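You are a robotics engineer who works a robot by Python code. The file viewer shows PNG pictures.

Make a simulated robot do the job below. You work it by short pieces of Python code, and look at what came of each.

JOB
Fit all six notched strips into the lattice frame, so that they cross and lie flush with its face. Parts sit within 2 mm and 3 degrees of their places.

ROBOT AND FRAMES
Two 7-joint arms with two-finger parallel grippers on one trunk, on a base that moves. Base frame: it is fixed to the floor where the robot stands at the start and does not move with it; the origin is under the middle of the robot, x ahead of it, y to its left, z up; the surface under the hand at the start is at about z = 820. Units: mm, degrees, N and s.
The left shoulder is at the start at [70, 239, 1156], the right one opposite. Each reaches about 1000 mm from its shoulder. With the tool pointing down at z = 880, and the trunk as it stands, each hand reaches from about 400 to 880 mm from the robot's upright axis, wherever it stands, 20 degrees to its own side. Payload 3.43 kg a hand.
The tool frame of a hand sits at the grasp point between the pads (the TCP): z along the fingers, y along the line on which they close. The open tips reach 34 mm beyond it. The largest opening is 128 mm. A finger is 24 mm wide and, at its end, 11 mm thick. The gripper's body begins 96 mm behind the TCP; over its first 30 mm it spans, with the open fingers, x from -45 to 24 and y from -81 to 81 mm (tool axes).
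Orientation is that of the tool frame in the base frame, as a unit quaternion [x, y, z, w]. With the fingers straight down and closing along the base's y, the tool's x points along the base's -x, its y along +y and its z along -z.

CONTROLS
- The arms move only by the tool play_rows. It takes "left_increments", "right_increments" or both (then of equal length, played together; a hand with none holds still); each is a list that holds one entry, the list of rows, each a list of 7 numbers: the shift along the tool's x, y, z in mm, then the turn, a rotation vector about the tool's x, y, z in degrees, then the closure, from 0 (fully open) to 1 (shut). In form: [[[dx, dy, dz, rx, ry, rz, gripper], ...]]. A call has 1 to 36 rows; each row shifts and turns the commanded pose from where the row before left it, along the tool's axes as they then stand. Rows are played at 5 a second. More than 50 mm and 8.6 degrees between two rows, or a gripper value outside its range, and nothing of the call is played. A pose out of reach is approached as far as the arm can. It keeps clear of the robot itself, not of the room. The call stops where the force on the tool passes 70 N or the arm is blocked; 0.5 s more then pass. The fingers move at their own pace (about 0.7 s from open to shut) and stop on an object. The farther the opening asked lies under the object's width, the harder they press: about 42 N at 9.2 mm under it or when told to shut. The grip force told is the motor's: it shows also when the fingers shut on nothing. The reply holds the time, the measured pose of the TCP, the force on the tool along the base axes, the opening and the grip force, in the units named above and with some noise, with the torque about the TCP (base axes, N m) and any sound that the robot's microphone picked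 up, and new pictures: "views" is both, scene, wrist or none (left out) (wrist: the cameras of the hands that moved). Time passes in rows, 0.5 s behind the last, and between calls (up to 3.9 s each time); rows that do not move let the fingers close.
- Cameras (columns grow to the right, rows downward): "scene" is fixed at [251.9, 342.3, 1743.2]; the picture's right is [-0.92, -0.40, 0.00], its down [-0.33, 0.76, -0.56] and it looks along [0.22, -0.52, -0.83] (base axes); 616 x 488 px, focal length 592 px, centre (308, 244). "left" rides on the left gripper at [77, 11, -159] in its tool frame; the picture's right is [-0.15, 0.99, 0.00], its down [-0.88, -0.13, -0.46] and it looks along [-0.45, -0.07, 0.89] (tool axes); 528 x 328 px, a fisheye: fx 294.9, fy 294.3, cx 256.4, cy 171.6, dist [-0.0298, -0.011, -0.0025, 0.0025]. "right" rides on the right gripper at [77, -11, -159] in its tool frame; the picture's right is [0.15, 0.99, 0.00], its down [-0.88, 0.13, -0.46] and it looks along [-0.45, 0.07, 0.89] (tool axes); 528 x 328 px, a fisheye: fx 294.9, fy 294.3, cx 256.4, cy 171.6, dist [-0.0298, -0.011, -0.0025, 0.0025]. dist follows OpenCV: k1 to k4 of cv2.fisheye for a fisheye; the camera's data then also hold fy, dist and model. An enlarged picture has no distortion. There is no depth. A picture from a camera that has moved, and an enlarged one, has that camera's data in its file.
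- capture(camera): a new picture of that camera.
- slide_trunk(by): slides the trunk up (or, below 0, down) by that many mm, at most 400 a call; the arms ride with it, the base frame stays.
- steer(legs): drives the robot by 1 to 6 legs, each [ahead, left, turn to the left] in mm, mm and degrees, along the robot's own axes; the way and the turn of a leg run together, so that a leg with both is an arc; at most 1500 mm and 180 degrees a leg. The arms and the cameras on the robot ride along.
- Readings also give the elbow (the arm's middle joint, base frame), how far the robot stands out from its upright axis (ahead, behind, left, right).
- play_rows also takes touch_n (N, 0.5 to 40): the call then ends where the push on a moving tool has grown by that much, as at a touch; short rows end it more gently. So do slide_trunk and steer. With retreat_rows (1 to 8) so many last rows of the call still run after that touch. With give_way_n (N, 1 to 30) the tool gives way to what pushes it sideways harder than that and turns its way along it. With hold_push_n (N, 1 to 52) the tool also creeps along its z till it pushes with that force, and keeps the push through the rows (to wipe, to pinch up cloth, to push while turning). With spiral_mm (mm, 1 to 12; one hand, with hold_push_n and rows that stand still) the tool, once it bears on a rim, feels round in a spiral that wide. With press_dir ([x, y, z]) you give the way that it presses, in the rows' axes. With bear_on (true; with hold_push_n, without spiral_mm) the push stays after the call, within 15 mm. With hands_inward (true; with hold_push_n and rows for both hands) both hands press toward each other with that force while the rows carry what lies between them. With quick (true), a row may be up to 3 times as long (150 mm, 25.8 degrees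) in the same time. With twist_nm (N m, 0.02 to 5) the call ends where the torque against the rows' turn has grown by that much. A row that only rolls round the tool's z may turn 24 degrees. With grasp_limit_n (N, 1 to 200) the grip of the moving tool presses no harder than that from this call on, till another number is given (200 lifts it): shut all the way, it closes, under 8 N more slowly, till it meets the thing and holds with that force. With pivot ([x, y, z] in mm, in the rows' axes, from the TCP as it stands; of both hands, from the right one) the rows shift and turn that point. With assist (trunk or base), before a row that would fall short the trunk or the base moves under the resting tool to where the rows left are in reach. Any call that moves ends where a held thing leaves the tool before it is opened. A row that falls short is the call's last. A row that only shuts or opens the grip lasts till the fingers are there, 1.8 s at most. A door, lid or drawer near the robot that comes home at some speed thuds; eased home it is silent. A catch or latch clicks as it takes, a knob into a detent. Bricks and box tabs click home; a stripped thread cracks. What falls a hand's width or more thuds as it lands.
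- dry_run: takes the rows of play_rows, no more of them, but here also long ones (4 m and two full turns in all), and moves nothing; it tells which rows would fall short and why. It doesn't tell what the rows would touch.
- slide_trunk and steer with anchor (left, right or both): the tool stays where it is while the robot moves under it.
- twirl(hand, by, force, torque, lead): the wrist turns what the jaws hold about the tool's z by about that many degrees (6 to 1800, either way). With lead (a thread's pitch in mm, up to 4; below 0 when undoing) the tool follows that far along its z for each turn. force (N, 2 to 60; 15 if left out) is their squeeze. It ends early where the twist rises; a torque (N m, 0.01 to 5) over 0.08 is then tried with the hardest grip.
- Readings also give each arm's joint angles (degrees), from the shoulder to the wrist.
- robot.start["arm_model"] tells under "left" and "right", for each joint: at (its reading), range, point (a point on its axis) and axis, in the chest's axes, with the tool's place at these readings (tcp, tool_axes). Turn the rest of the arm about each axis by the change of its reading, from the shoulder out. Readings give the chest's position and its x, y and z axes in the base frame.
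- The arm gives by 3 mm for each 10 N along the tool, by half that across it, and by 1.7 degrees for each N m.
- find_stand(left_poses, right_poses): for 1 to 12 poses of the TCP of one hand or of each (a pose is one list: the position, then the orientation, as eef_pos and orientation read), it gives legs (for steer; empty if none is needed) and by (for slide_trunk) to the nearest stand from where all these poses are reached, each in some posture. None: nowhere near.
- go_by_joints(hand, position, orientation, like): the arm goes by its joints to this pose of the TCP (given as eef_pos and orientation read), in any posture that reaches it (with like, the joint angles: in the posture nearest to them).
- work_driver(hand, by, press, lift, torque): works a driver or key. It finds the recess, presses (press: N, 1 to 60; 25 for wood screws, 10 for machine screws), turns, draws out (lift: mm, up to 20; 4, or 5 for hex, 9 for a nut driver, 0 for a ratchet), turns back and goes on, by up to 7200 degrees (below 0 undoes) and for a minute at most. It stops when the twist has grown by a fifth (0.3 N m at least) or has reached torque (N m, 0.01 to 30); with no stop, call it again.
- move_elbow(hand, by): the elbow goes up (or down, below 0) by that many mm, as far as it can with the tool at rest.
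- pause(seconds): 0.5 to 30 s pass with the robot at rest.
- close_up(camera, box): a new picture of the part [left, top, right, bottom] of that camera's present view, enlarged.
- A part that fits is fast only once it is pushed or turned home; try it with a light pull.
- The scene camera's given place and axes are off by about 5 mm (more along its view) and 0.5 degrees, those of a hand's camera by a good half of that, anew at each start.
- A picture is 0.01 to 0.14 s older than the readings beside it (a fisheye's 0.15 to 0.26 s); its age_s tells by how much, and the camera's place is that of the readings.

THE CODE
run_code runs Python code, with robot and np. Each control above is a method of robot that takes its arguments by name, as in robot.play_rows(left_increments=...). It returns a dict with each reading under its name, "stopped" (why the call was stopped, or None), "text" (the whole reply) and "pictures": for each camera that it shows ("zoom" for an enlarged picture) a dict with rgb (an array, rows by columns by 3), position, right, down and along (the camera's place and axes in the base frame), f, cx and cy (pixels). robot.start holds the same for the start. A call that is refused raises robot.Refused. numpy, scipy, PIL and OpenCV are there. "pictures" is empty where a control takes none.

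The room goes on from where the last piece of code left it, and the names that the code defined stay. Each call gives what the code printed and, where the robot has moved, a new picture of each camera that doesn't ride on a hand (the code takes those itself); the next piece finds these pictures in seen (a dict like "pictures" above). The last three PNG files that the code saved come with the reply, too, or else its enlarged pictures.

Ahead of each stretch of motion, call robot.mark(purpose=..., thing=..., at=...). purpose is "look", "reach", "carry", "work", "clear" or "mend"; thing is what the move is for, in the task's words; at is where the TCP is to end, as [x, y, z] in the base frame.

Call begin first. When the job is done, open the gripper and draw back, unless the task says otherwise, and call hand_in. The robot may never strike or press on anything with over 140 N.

Request:
begin()

```text
The code runs in /workdir/runs/start0.
time_s: 0.0
left_eef_pos: [588.6, 68.4, 1089.6]
left_orientation: [0.001, 1.0, 0.001, -0.001]
left_ft_force: [-0.4, -0.1, -0.3]
left_wrist_torque: [0.01, -0.03, -0.01]
left_width: 128.3
left_grip_force: 0.0
left_joint angles: [98.7, 22.2, -75.6, 95.1, -80.1, 106.7, -104.6]
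left_elbow: [474.1, 373.2, 1226.1]
right_eef_pos: [468.7, -379.2, 1170.1]
right_orientation: [0.0, 1.0, 0.002, -0.001]
right_ft_force: [-0.4, -0.5, 0.4]
right_wrist_torque: [0.02, 0.0, 0.02]
right_width: 128.0
right_grip_force: 0.0
right_joint angles: [-13.7, 133.1, 25.3, 112.1, 131.1, -80.2, 33.5]
right_elbow: [168.4, -543.6, 1441.3]
trunk travel left (down, up): [-636.0, 304.0]
robot x, y, heading: [-1.0, -0.2, -0.2]
stands out: [637.0, 299.0, 446.0, 633.0]
chest position: [4.7, -0.6, 1155.7]
chest axes: [[1.0, 0.0, -0.0037], [0.0, 1.0, 0.0011], [0.0037, -0.0011, 1.0]]
at 0 s; pictures: scene
```

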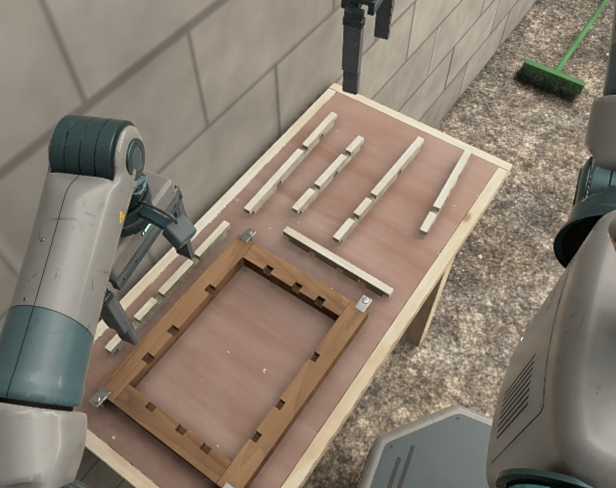

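```python
import json
from PIL import Image
print(robot.start.keys())
print(robot.start['arm_model'])
for k,v in robot.start['pictures'].items():
    print(k,{a:b for a,b in v.items() if a!='rgb'})
def save(p,name,s=1):
    im=Image.fromarray(p['rgb'] if isinstance(p,dict) else p)
    if s!=1: im=im.resize((int(im.width*s),int(im.height*s)),Image.LANCZOS)
    im.save(name)
L0=robot.capture(camera='left')['pictures']['left']
R0=robot.capture(camera='right')['pictures']['right']
print({a:b for a,b in L0.items() if a!='rgb'})
save(L0,'l0.png',2);save(R0,'r0.png',2)
z=robot.close_up(camera='scene',box=[220,90,500,310])
print(z['text'])
Z=z['pictures']['zoom'];print({a:b for a,b in Z.items() if a!='rgb'},Z['rgb'].shape)
save(Z,'z.png')
```

```text
dict_keys(['stopped', 'text', 'time_s', 'left_eef_pos', 'left_orientation', 'left_ft_force', 'left_wrist_torque', 'left_width', 'left_grip_force', 'left_joint angles', 'left_elbow', 'right_eef_pos', 'right_orientation', 'right_ft_force', 'right_wrist_torque', 'right_width', 'right_grip_force', 'right_joint angles', 'right_elbow', 'trunk travel left (down, up)', 'robot x, y, heading', 'stands out', 'chest position', 'chest axes', 'pictures', 'arm_model'])
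{'left': {'at': [98.72, 22.15, -75.61, 95.08, -80.13, 106.67, -104.61], 'range': [[-66.0, 170.0], [-23.0, 147.0], [-147.0, 147.0], [2.0, 144.0], [-164.0, 164.0], [-115.0, 115.0], [-172.0, 172.0]], 'point': [[65.7, 164.5, 0.4], [65.7, 240.7, 0.4], [183.3, 289.1, 18.8], [468.2, 373.0, 71.7], [524.7, 282.9, 108.4], [579.7, 70.8, 174.6], [580.0, 70.7, 119.6]], 'axis': [[0.0, -1.0, 0.0011], [-0.1553, 0.001, 0.9879], [-0.9149, -0.3773, -0.1434], [0.243, -0.2311, -0.9421], [-0.24, 0.9267, -0.2893], [0.9676, 0.2524, 0.0057], [-0.0062, 0.0011, 1.0]], 'slides': [False, False, False, False, False, False, False], 'tcp': [581.1, 70.5, -61.4], 'tool_axes': [[-1.0, -0.0002, -0.0062], [-0.0001, 1.0, -0.0011], [0.0062, -0.0011, -1.0]]}, 'right': {'at': [-13.7, 133.1, 25.27, 112.06, 131.06, -80.24, 33.51], 'range': [[-66.0, 170.0], [-23.0, 147.0], [-147.0, 147.0], [2.0, 144.0], [-164.0, 164.0], [-115.0, 115.0], [-172.0, 172.0]], 'point': [[65.7, -162.1, 0.8], [65.7, -238.2, 0.9], [86.2, -332.0, 86.4], [165.1, -541.2, 288.8], [270.2, -501.0, 292.4], [458.4, -376.4, 254.6], [458.8, -376.5, 199.6]], 'axis': [[0.0, -1.0, 0.0011], [-0.9724, 0.0002, 0.2332], [0.1594, -0.7294, 0.6653], [-0.2611, 0.6187, 0.7409], [0.8225, 0.5444, -0.1647], [0.5525, -0.8335, 0.0041], [0.0063, -0.0008, -1.0]], 'slides': [False, False, False, False, False, False, False], 'tcp': [459.9, -376.6, 18.6], 'tool_axes': [[-1.0, -0.0006, -0.0063], [-0.0006, 1.0, -0.0008], [0.0063, -0.0008, -1.0]]}}
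scene {'position': array([ 251.9,  342.3, 1743.2]), 'right': array([-0.9174, -0.398 ,  0.    ]), 'down': array([-0.3289,  0.7581, -0.5631]), 'along': array([ 0.2241, -0.5166, -0.8264]), 'f': 592.0, 'cx': 308.0, 'cy': 244.0, 'age_s': 0.088}
right {'position': array([ 391.3, -392.5, 1328.5]), 'right': array([-0.1463,  0.9892,  0.0014]), 'down': array([0.8807, 0.1297, 0.4554]), 'along': array([ 0.4504,  0.0679, -0.8902]), 'f': 294.9, 'cx': 256.4, 'cy': 171.6, 'fy': 294.3, 'dist': array([-0.0298, -0.011 , -0.0025,  0.0025]), 'model': 'fisheye', 'age_s': 0.217}
left {'position': array([ 513. ,   79.5, 1249.5]), 'right': array([1.470e-01, 9.891e-01, 4.000e-04]), 'down': array([ 0.8811, -0.1311,  0.4543]), 'along': array([ 0.4494, -0.0664, -0.8908]), 'f': 294.9, 'cx': 256.4, 'cy': 171.6, 'fy': 294.3, 'dist': array([-0.0298, -0.011 , -0.0025,  0.0025]), 'model': 'fisheye', 'age_s': 0.21}
{'position': array([ 513. ,   79.5, 1249.5]), 'right': array([1.470e-01, 9.891e-01, 4.000e-04]), 'down': array([ 0.8811, -0.1311,  0.4543]), 'along': array([ 0.4494, -0.0664, -0.8908]), 'f': 294.9, 'cx': 256.4, 'cy': 171.6, 'fy': 294.3, 'dist': array([-0.0298, -0.011 , -0.0025,  0.0025]), 'model': 'fisheye', 'age_s': 0.21}
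2.20 times; it has an f, cx and cy of its own
{'position': array([ 251.9,  342.3, 1743.2]), 'right': array([-0.9174, -0.398 ,  0.    ]), 'down': array([-0.3289,  0.7581, -0.5631]), 'along': array([ 0.2241, -0.5166, -0.8264]), 'f': 1302.3, 'cx': 193.6, 'cy': 340.8, 'age_s': 0.088} (488, 616, 3)
at 0 s; pictures: l0.png, r0.png, z.png
```

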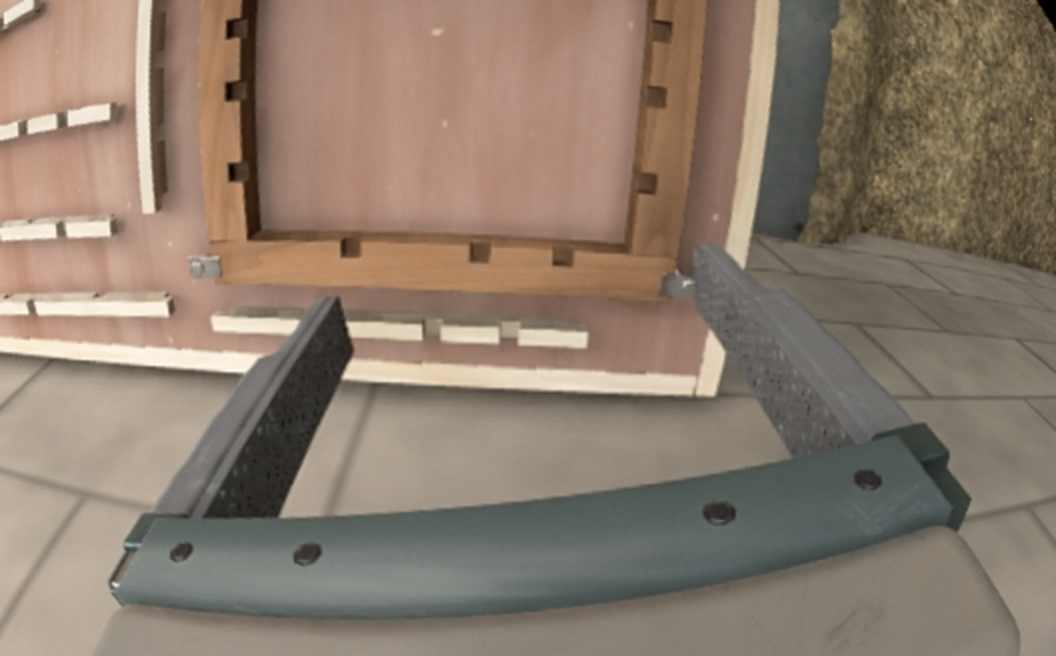

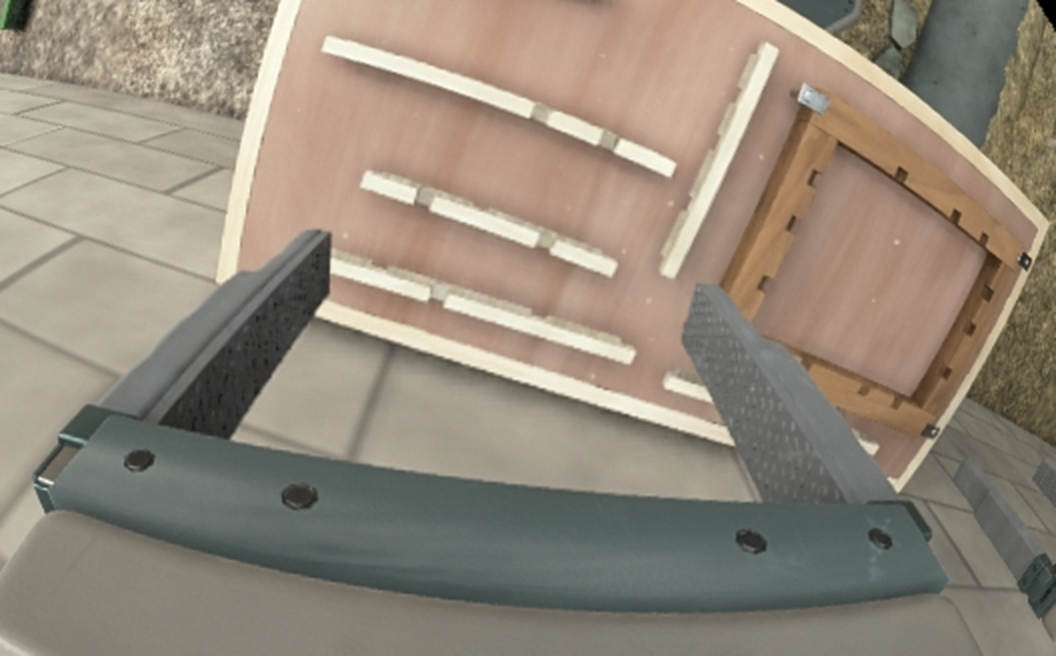

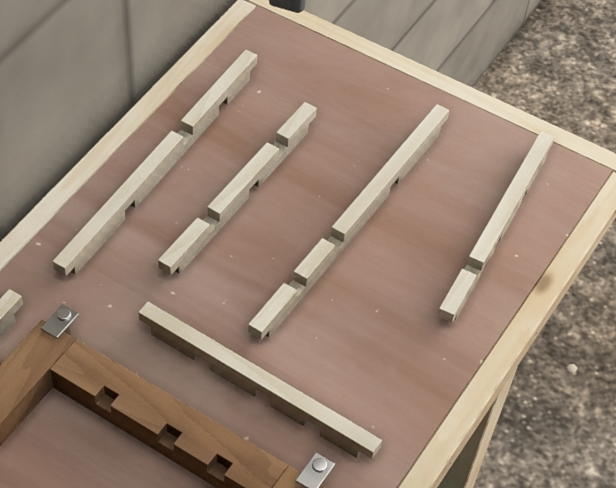

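```python
def zoom(cam,box):
    z=robot.close_up(camera=cam,box=box)
    return z['pictures']['zoom']
ZA=zoom('scene',[235,100,385,220]); save(ZA,'za.png',2)
ZB=zoom('scene',[325,130,480,250]); save(ZB,'zb.png',2)
ZC=zoom('scene',[270,210,400,313]); save(ZC,'zc.png',2)
```

```text
at 0 s; pictures: za.png, zb.png, zc.png
```

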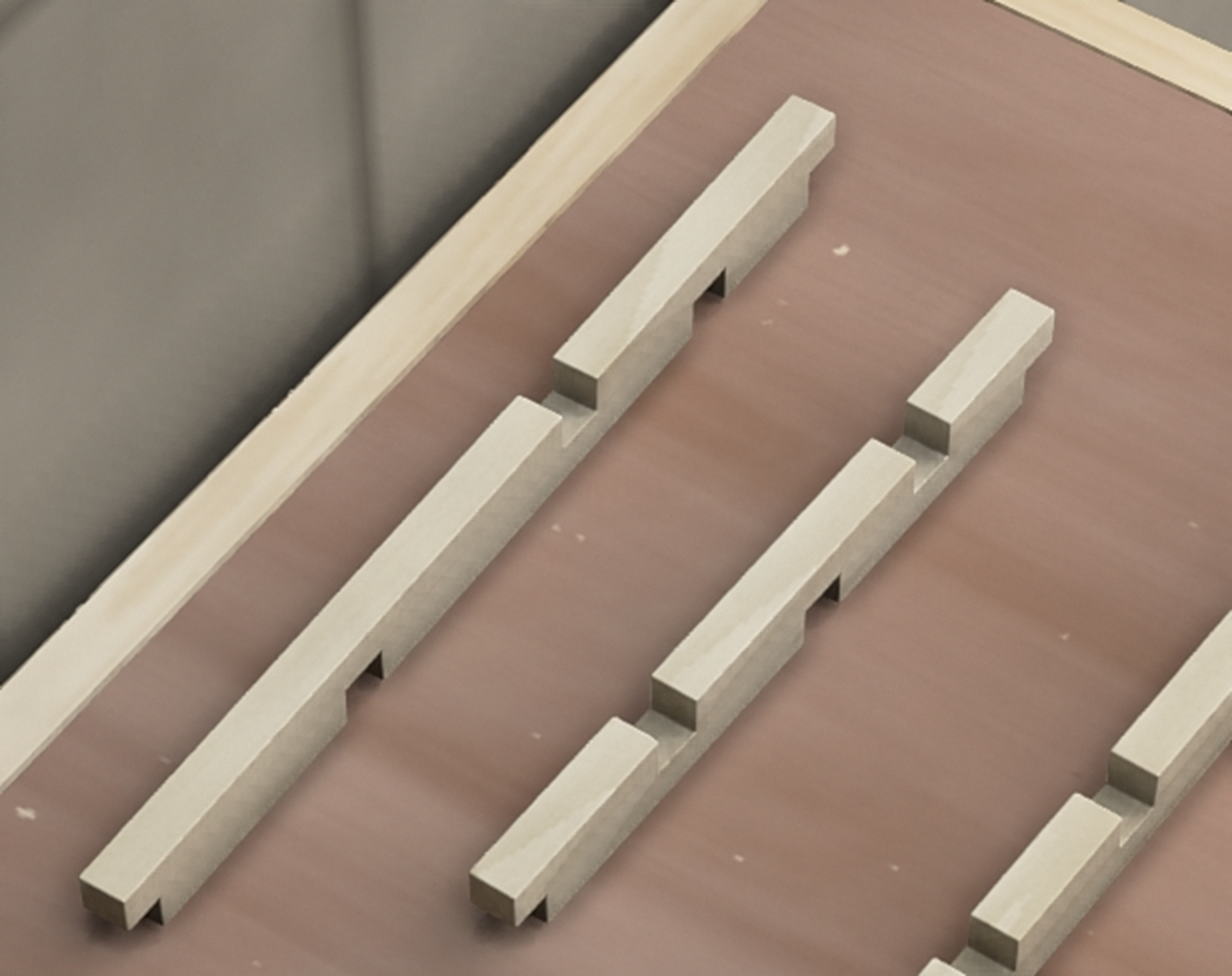

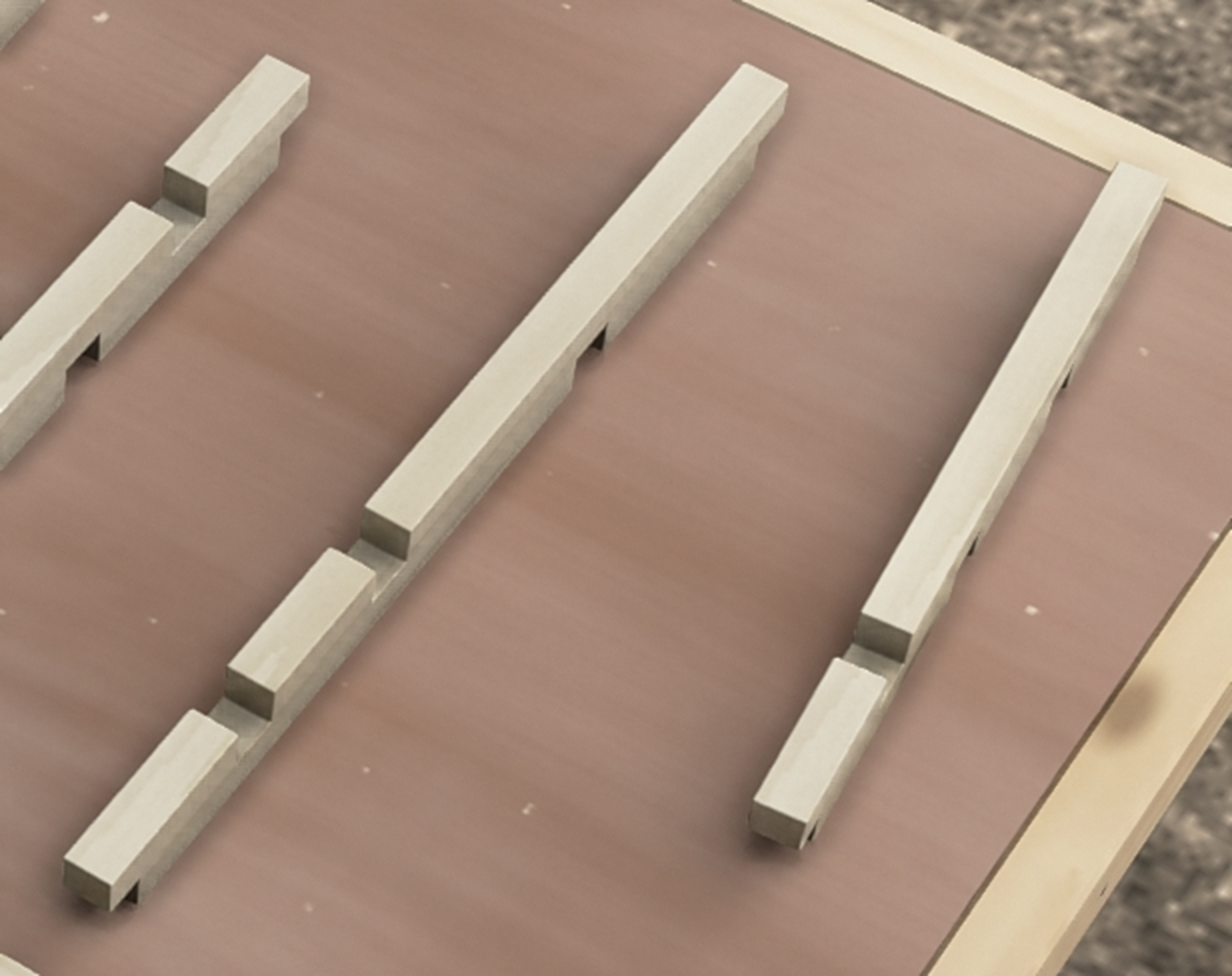

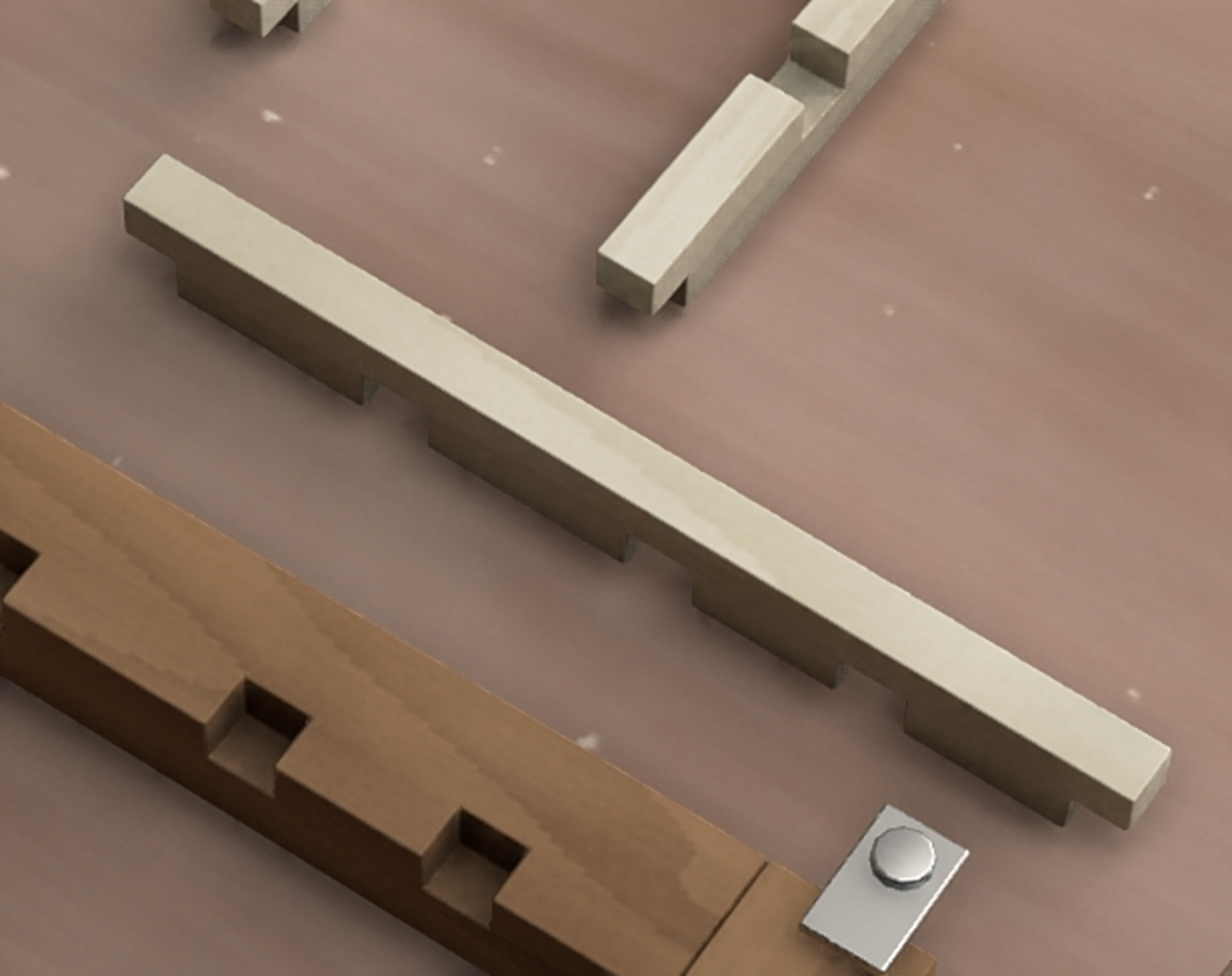

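```python
ZD=zoom('scene',[90,210,270,360]); save(ZD,'zd.png',2)
ZE=zoom('scene',[215,225,385,375]); save(ZE,'ze.png',2)
ZF=zoom('scene',[85,320,305,488]); save(ZF,'zf.png',2)
for Zx in (ZA,ZB,ZC,ZD,ZE,ZF): print(Zx['f'],Zx['cx'],Zx['cy'],Zx['rgb'].shape)
```

```text
2407.3 299.9 585.6 (488, 616, 3)
2352.6 -67.6 458.6 (488, 616, 3)
2804.7 180.1 161.1 (488, 616, 3)
1925.9 724.4 110.6 (488, 616, 3)
1925.9 334.0 61.8 (488, 616, 3)
1657.5 624.4 -195.2 (488, 616, 3)
at 0 s; pictures: zd.png, ze.png, zf.png
```

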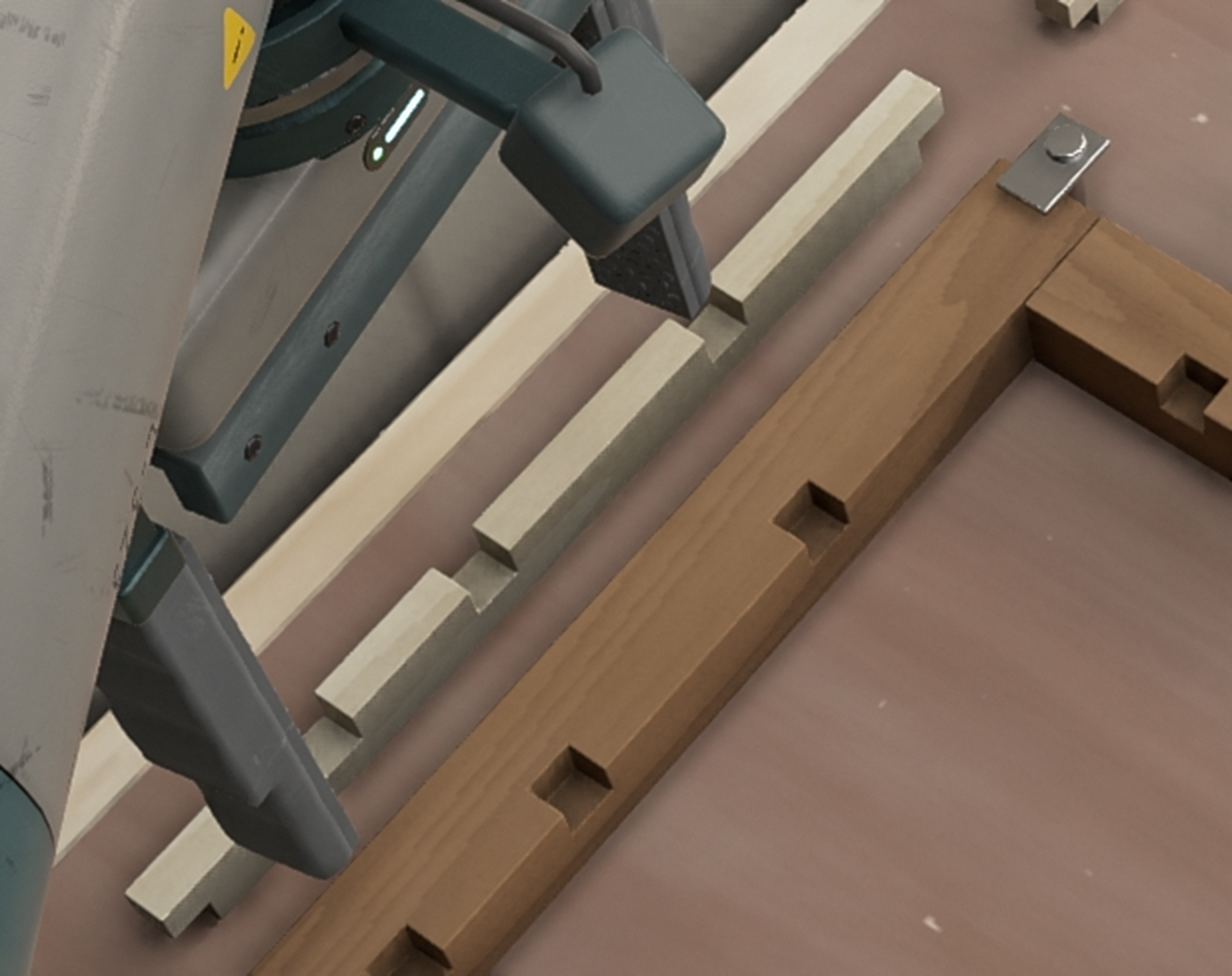

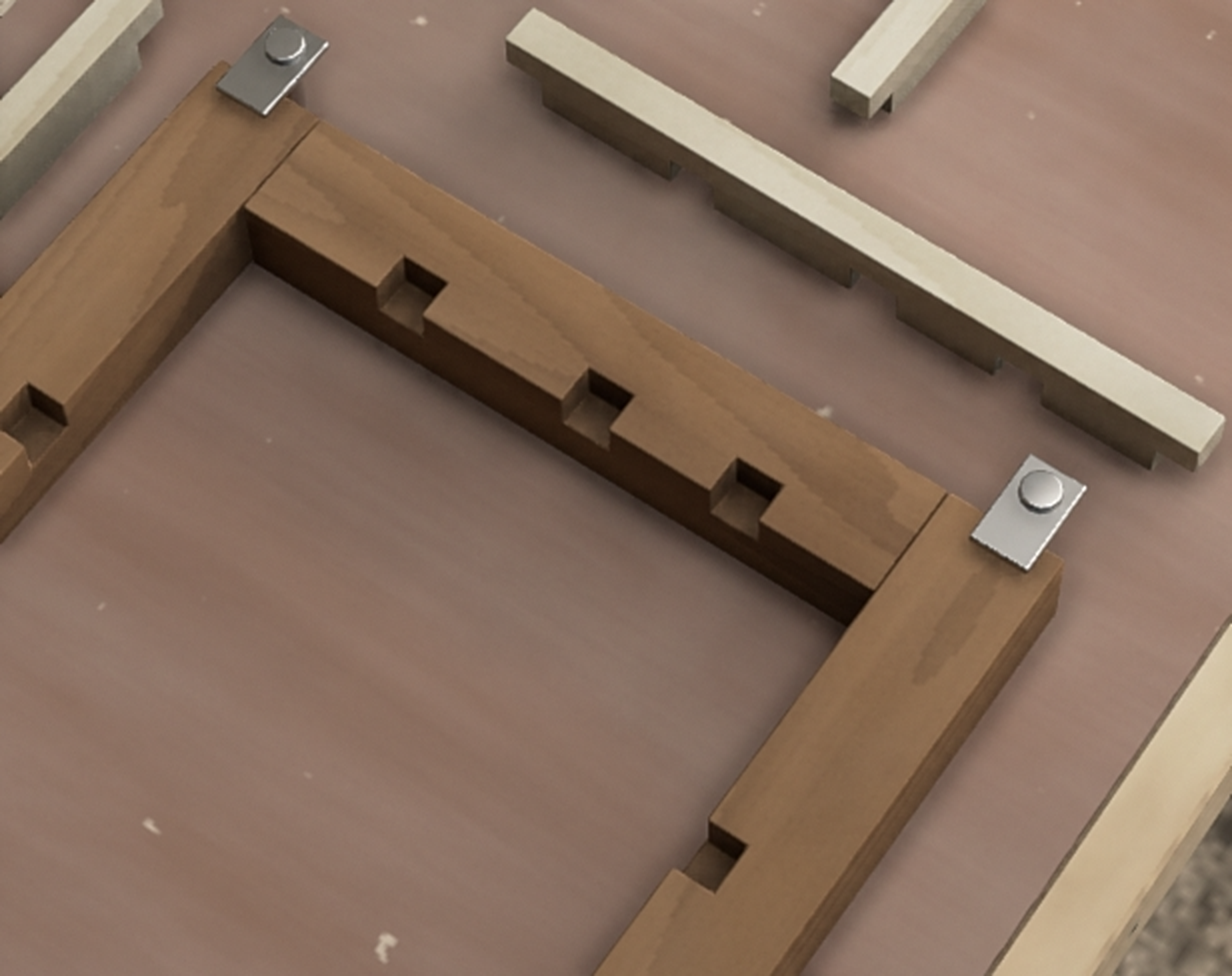

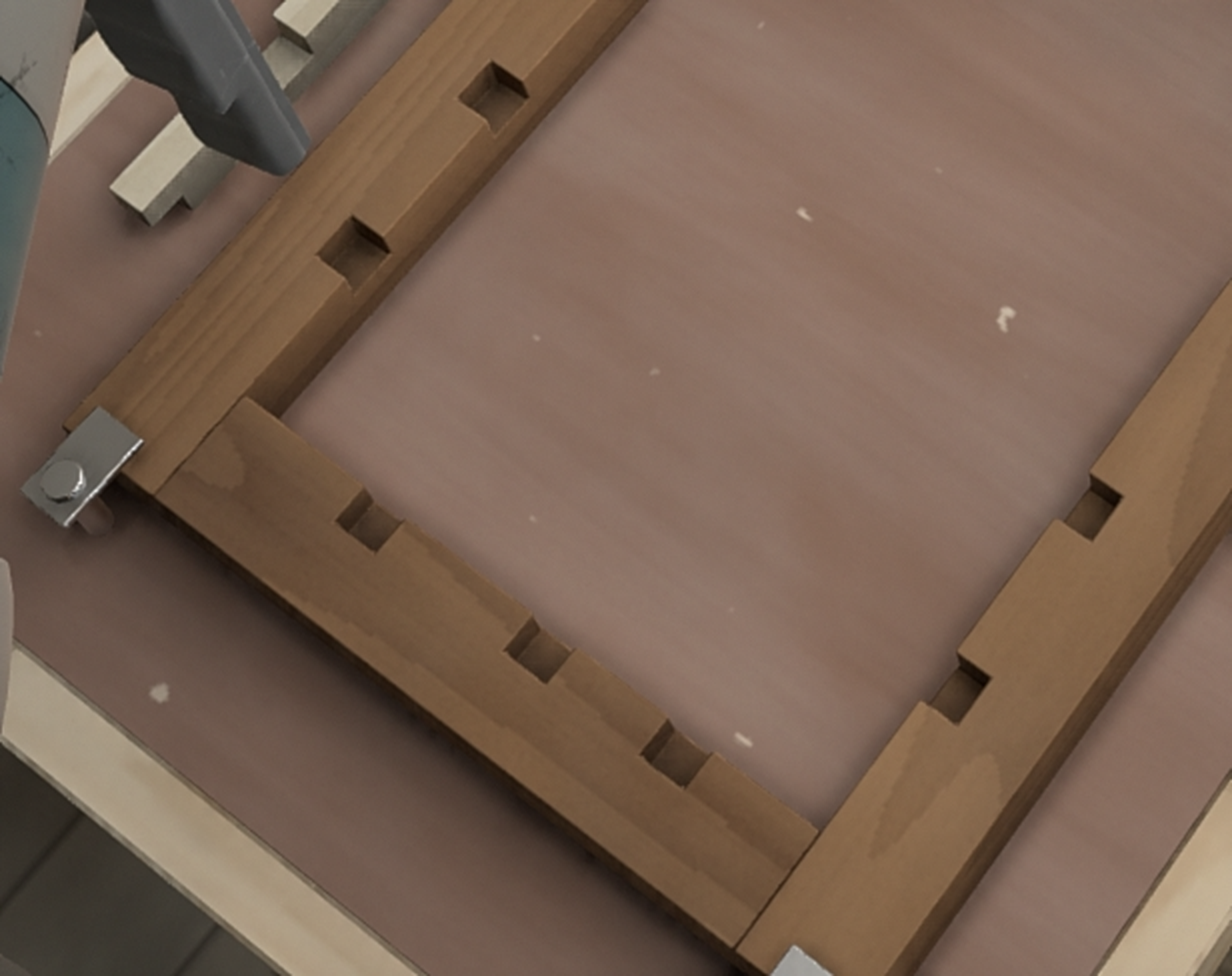

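```python
import cv2
from scipy.spatial.transform import Rotation as Rot
from scipy.optimize import least_squares
np.set_printoptions(precision=2,suppress=True,linewidth=160)
def camR(p):
    M=np.array([p['right'],p['down'],p['along']],float)
    U,_,Vt=np.linalg.svd(M); return U@Vt
def ray(p,u,v):
    x=(u-p['cx'])/p['f']; y=(v-p['cy'])/p.get('fy',p['f'])
    if p.get('model')=='fisheye':
        td=np.hypot(x,y); t=td; k=p['dist']
        for _ in range(20):
            t=td/(1+k[0]*t**2+k[1]*t**4+k[2]*t**6+k[3]*t**8)
        s=np.tan(t)/td if td>1e-9 else 1
        x*=s;y*=s
    d=camR(p).T@np.array([x,y,1.]); return d/np.linalg.norm(d)
def onz(p,u,v,z):
    d=ray(p,u,v); o=np.array(p['position'],float); return o+d*(z-o[2])/d[2]
def proj(p,P):
    P=np.asarray(P,float); q=(P-np.array(p['position']))@camR(p).T
    if p.get('model')=='fisheye':
        r=np.hypot(q[...,0],q[...,1]); t=np.arctan2(r,q[...,2]);k=p['dist']
        td=t*(1+k[0]*t**2+k[1]*t**4+k[2]*t**6+k[3]*t**8); s=td/np.maximum(r,1e-9)
        x=q[...,0]*s;y=q[...,1]*s
    else:
        x=q[...,0]/q[...,2];y=q[...,1]/q[...,2]
    return np.stack([p['cx']+p['f']*x,p['cy']+p.get('fy',p['f'])*y],-1)
def h_of(p,bot,top,zb):
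    B=onz(p,*bot,zb)
    r=least_squares(lambda h: proj(p,B+np.array([0,0,h[0]]))-np.array(top),[10.]); return B,r.x[0]
print(h_of(ZE,(254/2,262/2),(245/2,207/2),820))
print(h_of(ZA,(163/2,924/2),(162/2,898/2),820))
print(h_of(ZA,(128/2,930/2),(124/2,903/2),832))
zt=850
pts={'innerFR':(ZE,245,207),'innerNR':(ZE,875,590),'innerFL':(ZF,246,397),'innerNL':(ZF,818,831),
'R1a':(ZE,406,257),'R1b':(ZE,448,282),'R2a':(ZE,590,368),'R2b':(ZE,634,395),'R3a':(ZE,737,458),'R3b':(ZE,783,486),
'L1a':(ZF,336,520),'L1b':(ZF,375,551),'L2a':(ZF,504,651),'L2b':(ZF,546,684),'L3a':(ZF,640,754),'L3b':(ZF,684,787),
'F1a':(ZD,810,481),'F1b':(ZD,773,521),'F2a':(ZF,493,61),'F2b':(ZF,458,97),'F3a':(ZF,356,214),'F3b':(ZF,317,254),
'N1a':(ZE,747,845),'N1b':(ZE,714,893),'N2a':(ZF,1124,496),'N2b':(ZF,1092,541),'N3a':(ZF,991,677),'N3b':(ZF,956,725)}
for k,(p,u,v) in pts.items(): print(k,onz(p,u/2,v/2,zt))
def rect(p,z,x0,x1,y0,y1,s=2):
    xs=np.arange(x1,x0,-1/s); ys=np.arange(y1,y0,-1/s)
    X,Y=np.meshgrid(xs,ys,indexing='ij'); uv=proj(p,np.stack([X,Y,np.full_like(X,z)],-1)).astype(np.float32)
    return cv2.remap(p['rgb'],uv[...,0]-0.5,uv[...,1]-0.5,cv2.INTER_CUBIC)
S0=robot.start['pictures']['scene']
save(rect(S0,844,300,850,-650,350,1.4),'rs.png');save(rect(L0,844,300,850,-650,350,1.4),'rl.png');save(rect(R0,844,300,850,-650,350,1.4),'rr.png')
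```

```text
(array([ 590.91, -144.67,  820.  ]), np.float64(28.545904017383965))
(array([ 627.24, -258.99,  820.  ]), np.float64(10.142725761453386))
(array([ 629.18, -246.27,  832.  ]), np.float64(10.529468590749747))
innerFR [ 590.33 -143.9   850.  ]
innerNR [ 386.67 -103.2   850.  ]
innerFL [645.87 141.24 850.  ]
innerNL [443.82 182.   850.  ]
R1a [ 542.4  -146.87  850.  ]
R1b [ 528.39 -144.16  850.  ]
R2a [ 481.71 -134.73  850.  ]
R2b [ 467.48 -131.76  850.  ]
R3a [ 434.69 -124.98  850.  ]
R3b [ 420.28 -122.04  850.  ]
L1a [603.69 161.3  850.  ]
L1b [589.25 164.45 850.  ]
L2a [542.93 174.03 850.  ]
L2b [528.12 177.18 850.  ]
L3a [496.07 183.24 850.  ]
L3b [481.29 186.08 850.  ]
F1a [617.78 -70.48 850.  ]
F1b [620.86 -55.7  850.  ]
F2a [636.13  23.21 850.  ]
F2b [639.56  37.57 850.  ]
F3a [647.24  81.59 850.  ]
F3b [650.88  96.68 850.  ]
N1a [389.63 -24.59 850.  ]
N1b [392.18  -9.62 850.  ]
N2a [407.96  69.03 850.  ]
N2b [410.73  83.97 850.  ]
N3a [419.91 128.21 850.  ]
N3b [422.89 143.28 850.  ]
at 0 s; pictures: rs.png, rl.png, rr.png
```

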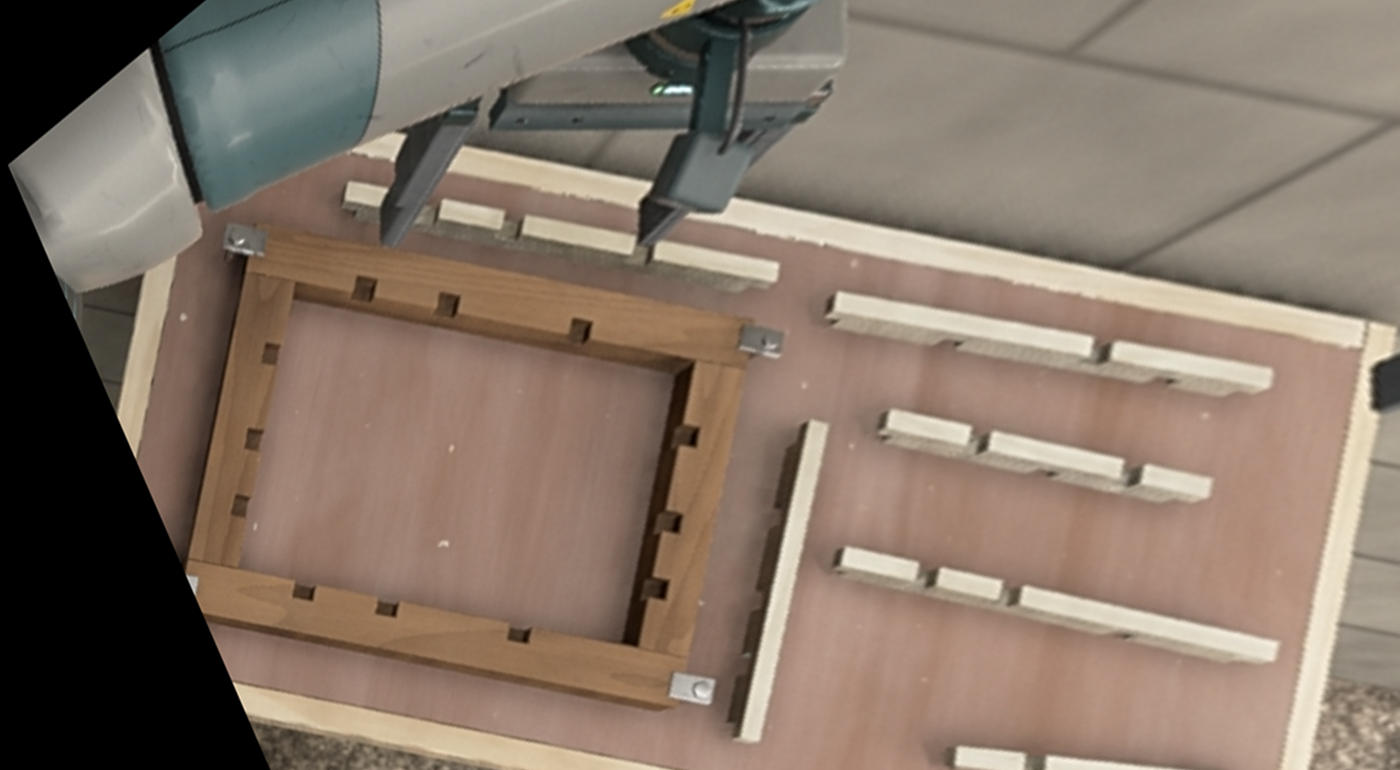

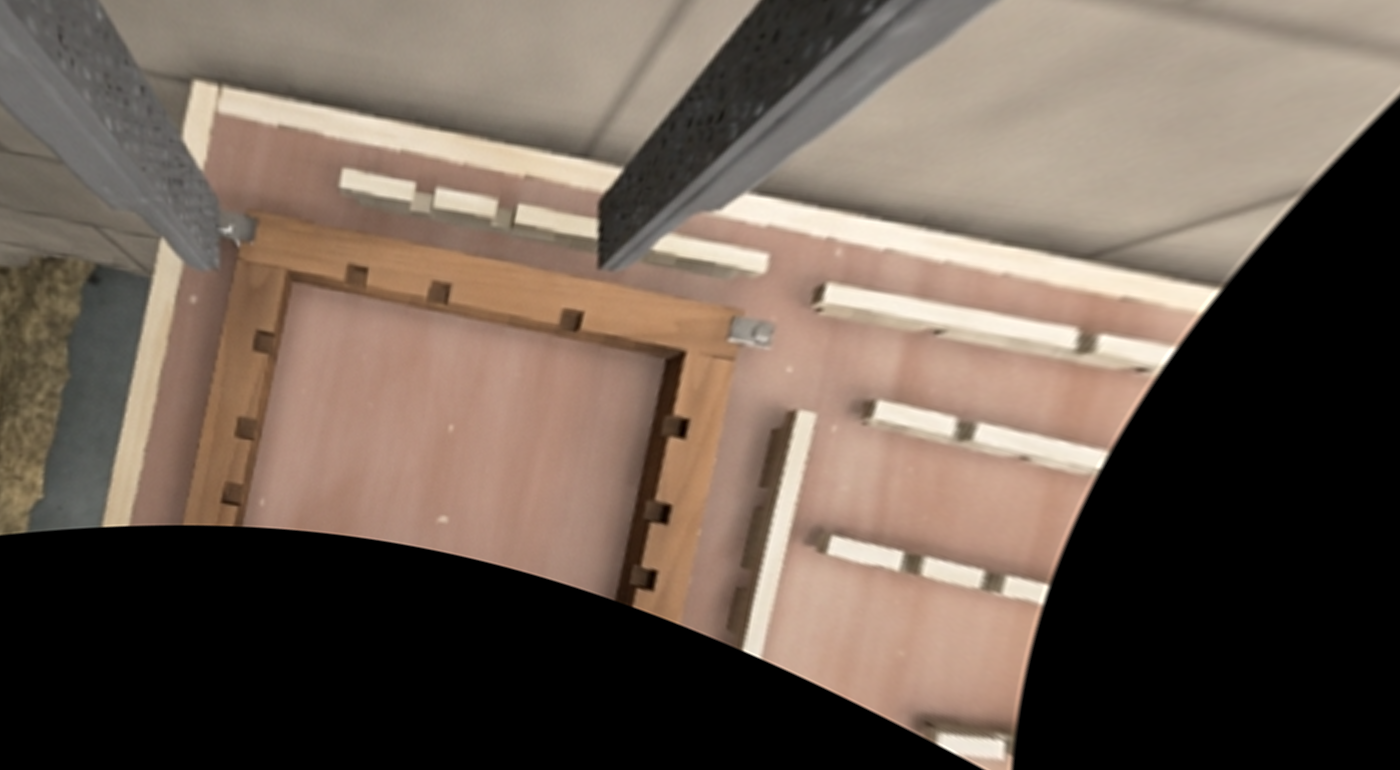

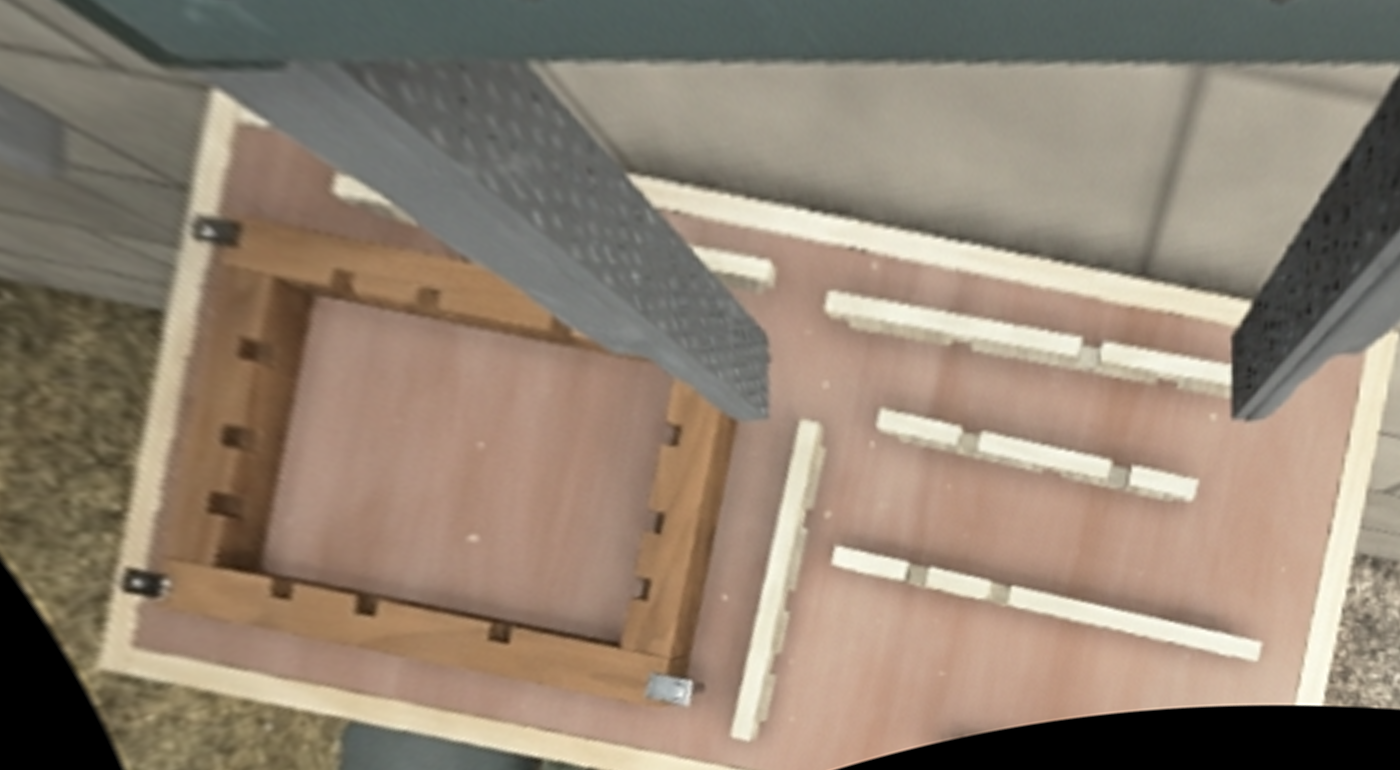

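```python
def info(p): return {a:b for a,b in p.items() if a!='rgb'}
zz=robot.close_up(camera='left',box=[60,0,240,112]); print(zz.keys(), zz['text'])
LZ=[zoom('left',b) for b in ([0,0,180,112],[0,80,180,192],[130,80,310,192],[230,80,410,192],[230,0,410,112])]
RZ=[zoom('right',b) for b in ([130,0,290,100],[240,0,400,100],[140,70,300,170],[250,90,410,190],[370,30,528,128],[360,130,520,230])]
print(info(LZ[0]),LZ[0]['rgb'].shape)
def mosaic(ps,nc,name,s=1):
    ims=[p['rgb'] if isinstance(p,dict) else p for p in ps]
    h=max(i.shape[0] for i in ims);w=max(i.shape[1] for i in ims);nr=-(-len(ims)//nc)
    M=np.zeros((nr*h,nc*w,3),np.uint8)
    for k,i in enumerate(ims): M[k//nc*h:k//nc*h+i.shape[0],k%nc*w:k%nc*w+i.shape[1]]=i
    save(M,name,s)
mosaic(LZ,2,'lz.png',1.4);mosaic(RZ,2,'rz.png',1.4)
```

```text
dict_keys(['stopped', 'text', '1.94 times; it has an f, cx and cy of its own', 'pictures']) 1.94 times; it has an f, cx and cy of its own
{'position': array([ 513. ,   79.5, 1249.5]), 'right': array([0.15, 0.99, 0.  ]), 'down': array([ 0.88, -0.13,  0.45]), 'along': array([ 0.45, -0.07, -0.89]), 'f': 383.3, 'cx': 631.2, 'cy': 515.9, 'age_s': 0.21} (528, 528, 3)
at 0 s; pictures: none, as the robot has not moved
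```

View /workdir/runs/start0/lz.png

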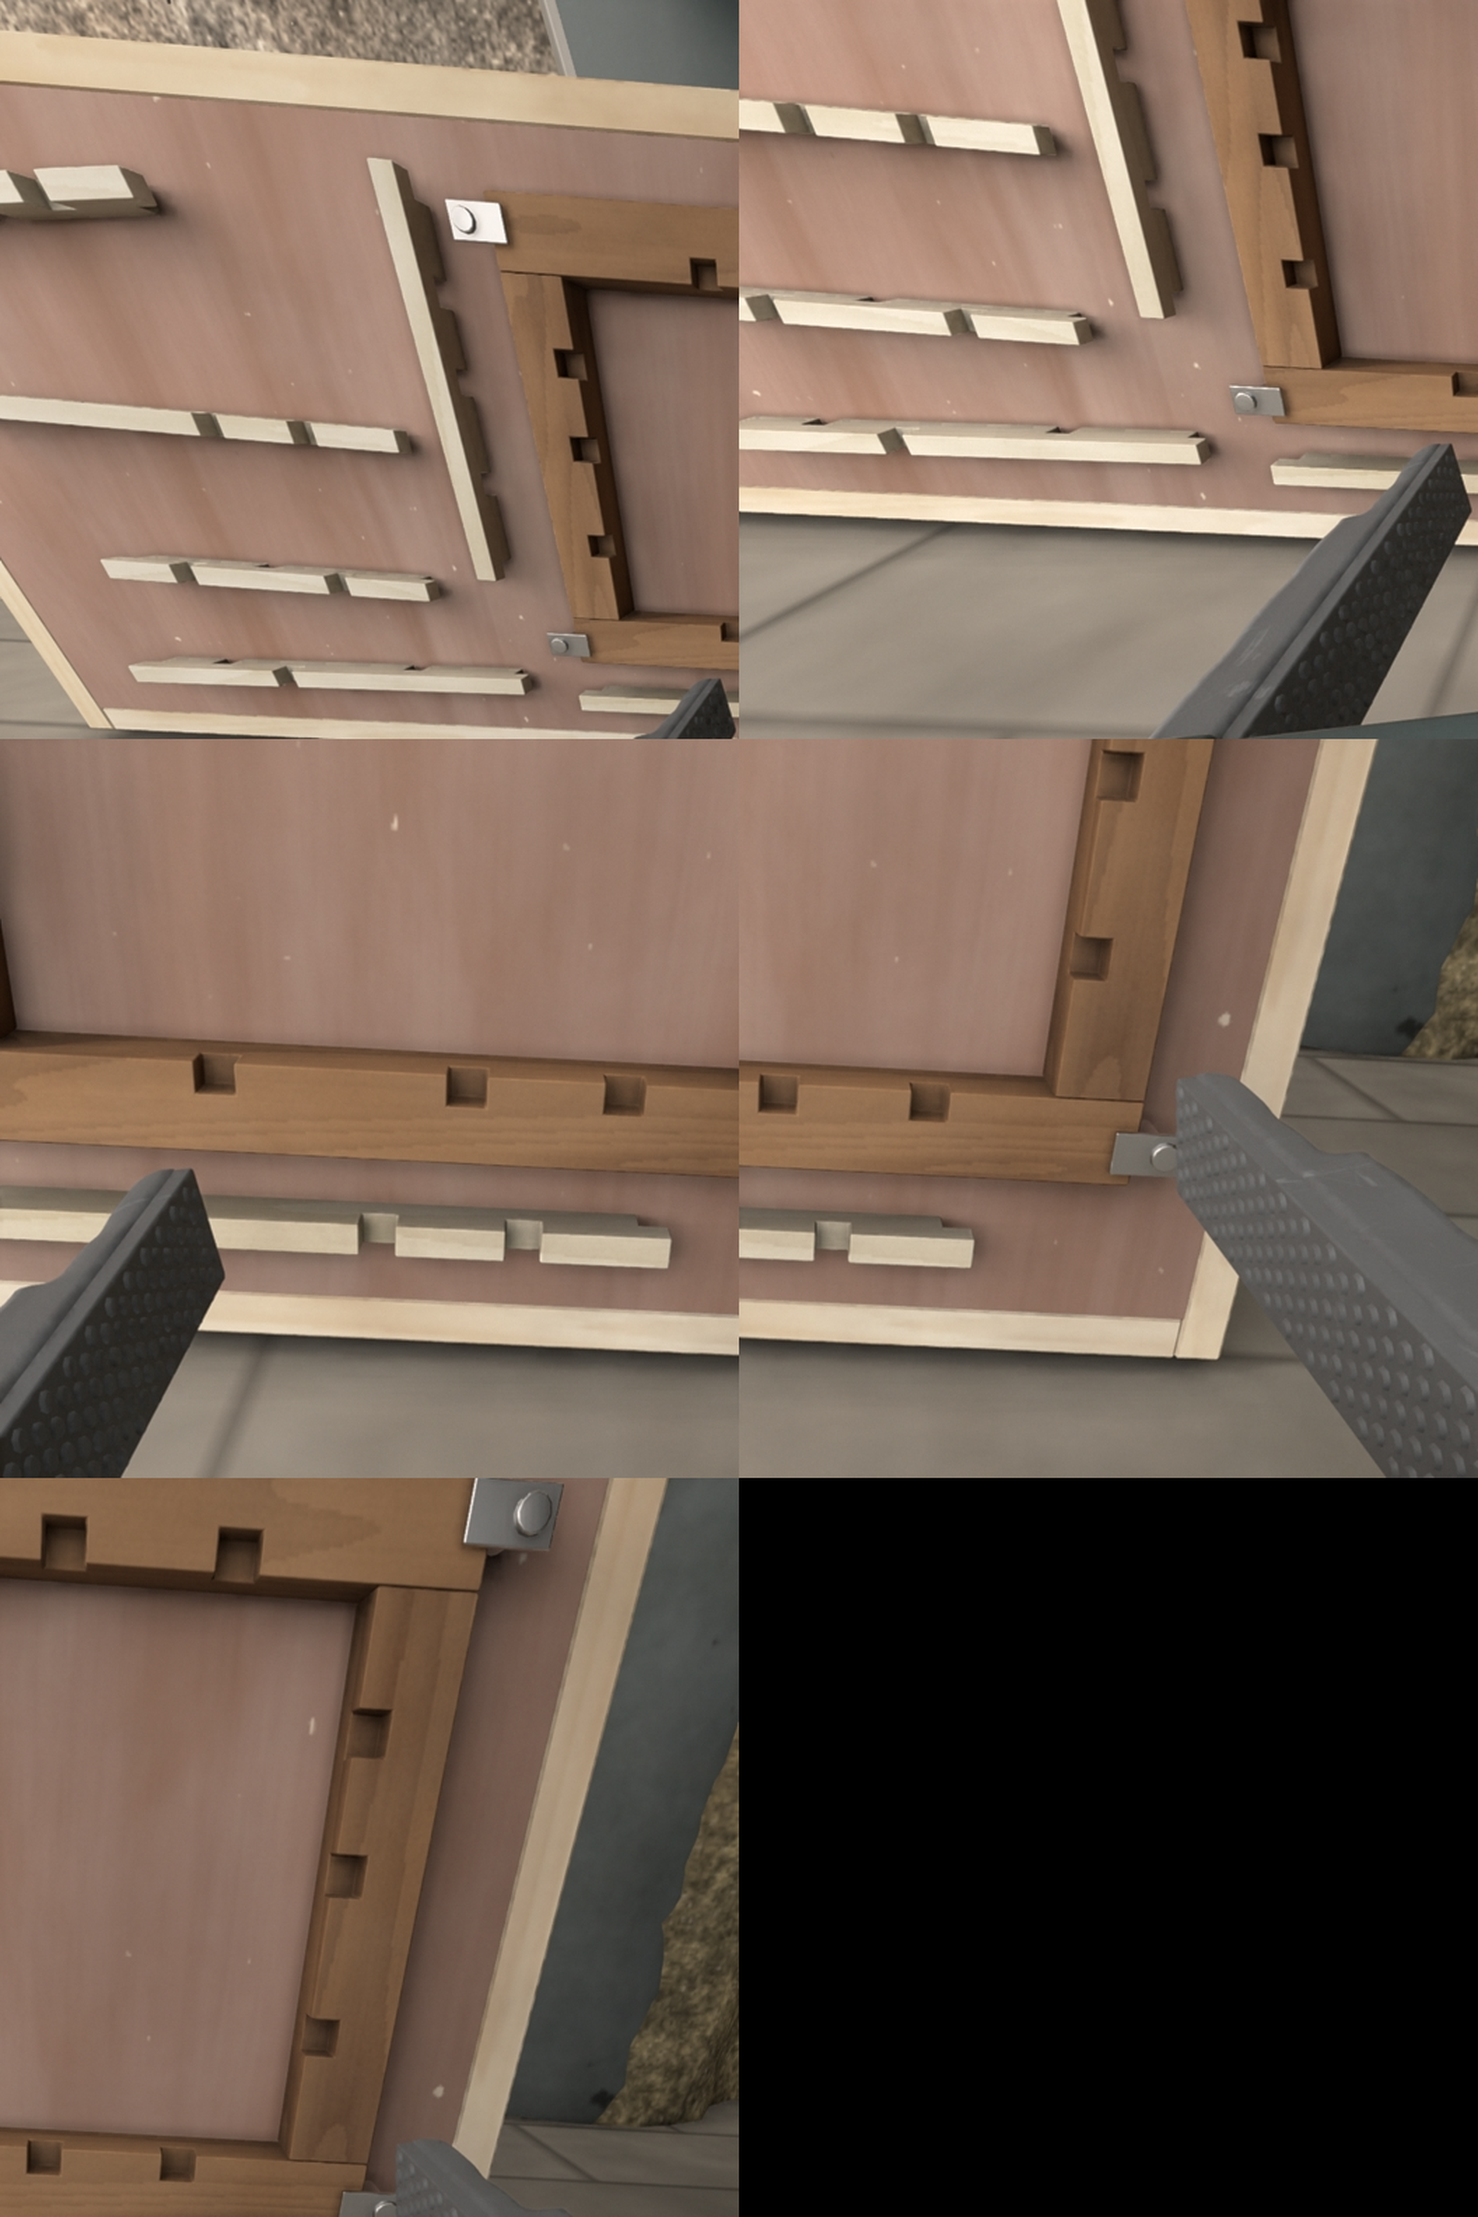

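```python
for p in LZ+RZ: print(p['f'],p['cx'],p['cy'],p['rgb'].shape,p['along'])
mosaic(LZ,3,'lz2.png',1);mosaic(RZ,3,'rz2.png',1)
```

```text
383.3 631.2 515.9 (528, 528, 3) [ 0.45 -0.07 -0.89]
491.2 658.5 357.1 (528, 528, 3) [ 0.45 -0.07 -0.89]
787.9 377.4 371.5 (528, 528, 3) [ 0.45 -0.07 -0.89]
755.1 70.1 371.3 (528, 528, 3) [ 0.45 -0.07 -0.89]
667.9 68.7 589.5 (528, 528, 3) [ 0.45 -0.07 -0.89]
787.4 424.0 650.7 (528, 528, 3) [ 0.45  0.07 -0.89]
760.6 48.5 645.5 (528, 528, 3) [ 0.45  0.07 -0.89]
885.7 389.7 436.8 (528, 528, 3) [ 0.45  0.07 -0.89]
848.3 18.7 369.5 (528, 528, 3) [ 0.45  0.07 -0.89]
404.1 -166.4 477.1 (528, 528, 3) [ 0.45  0.07 -0.89]
529.7 -195.1 239.8 (528, 528, 3) [ 0.45  0.07 -0.89]
at 0 s; pictures: lz2.png, rz2.png
```

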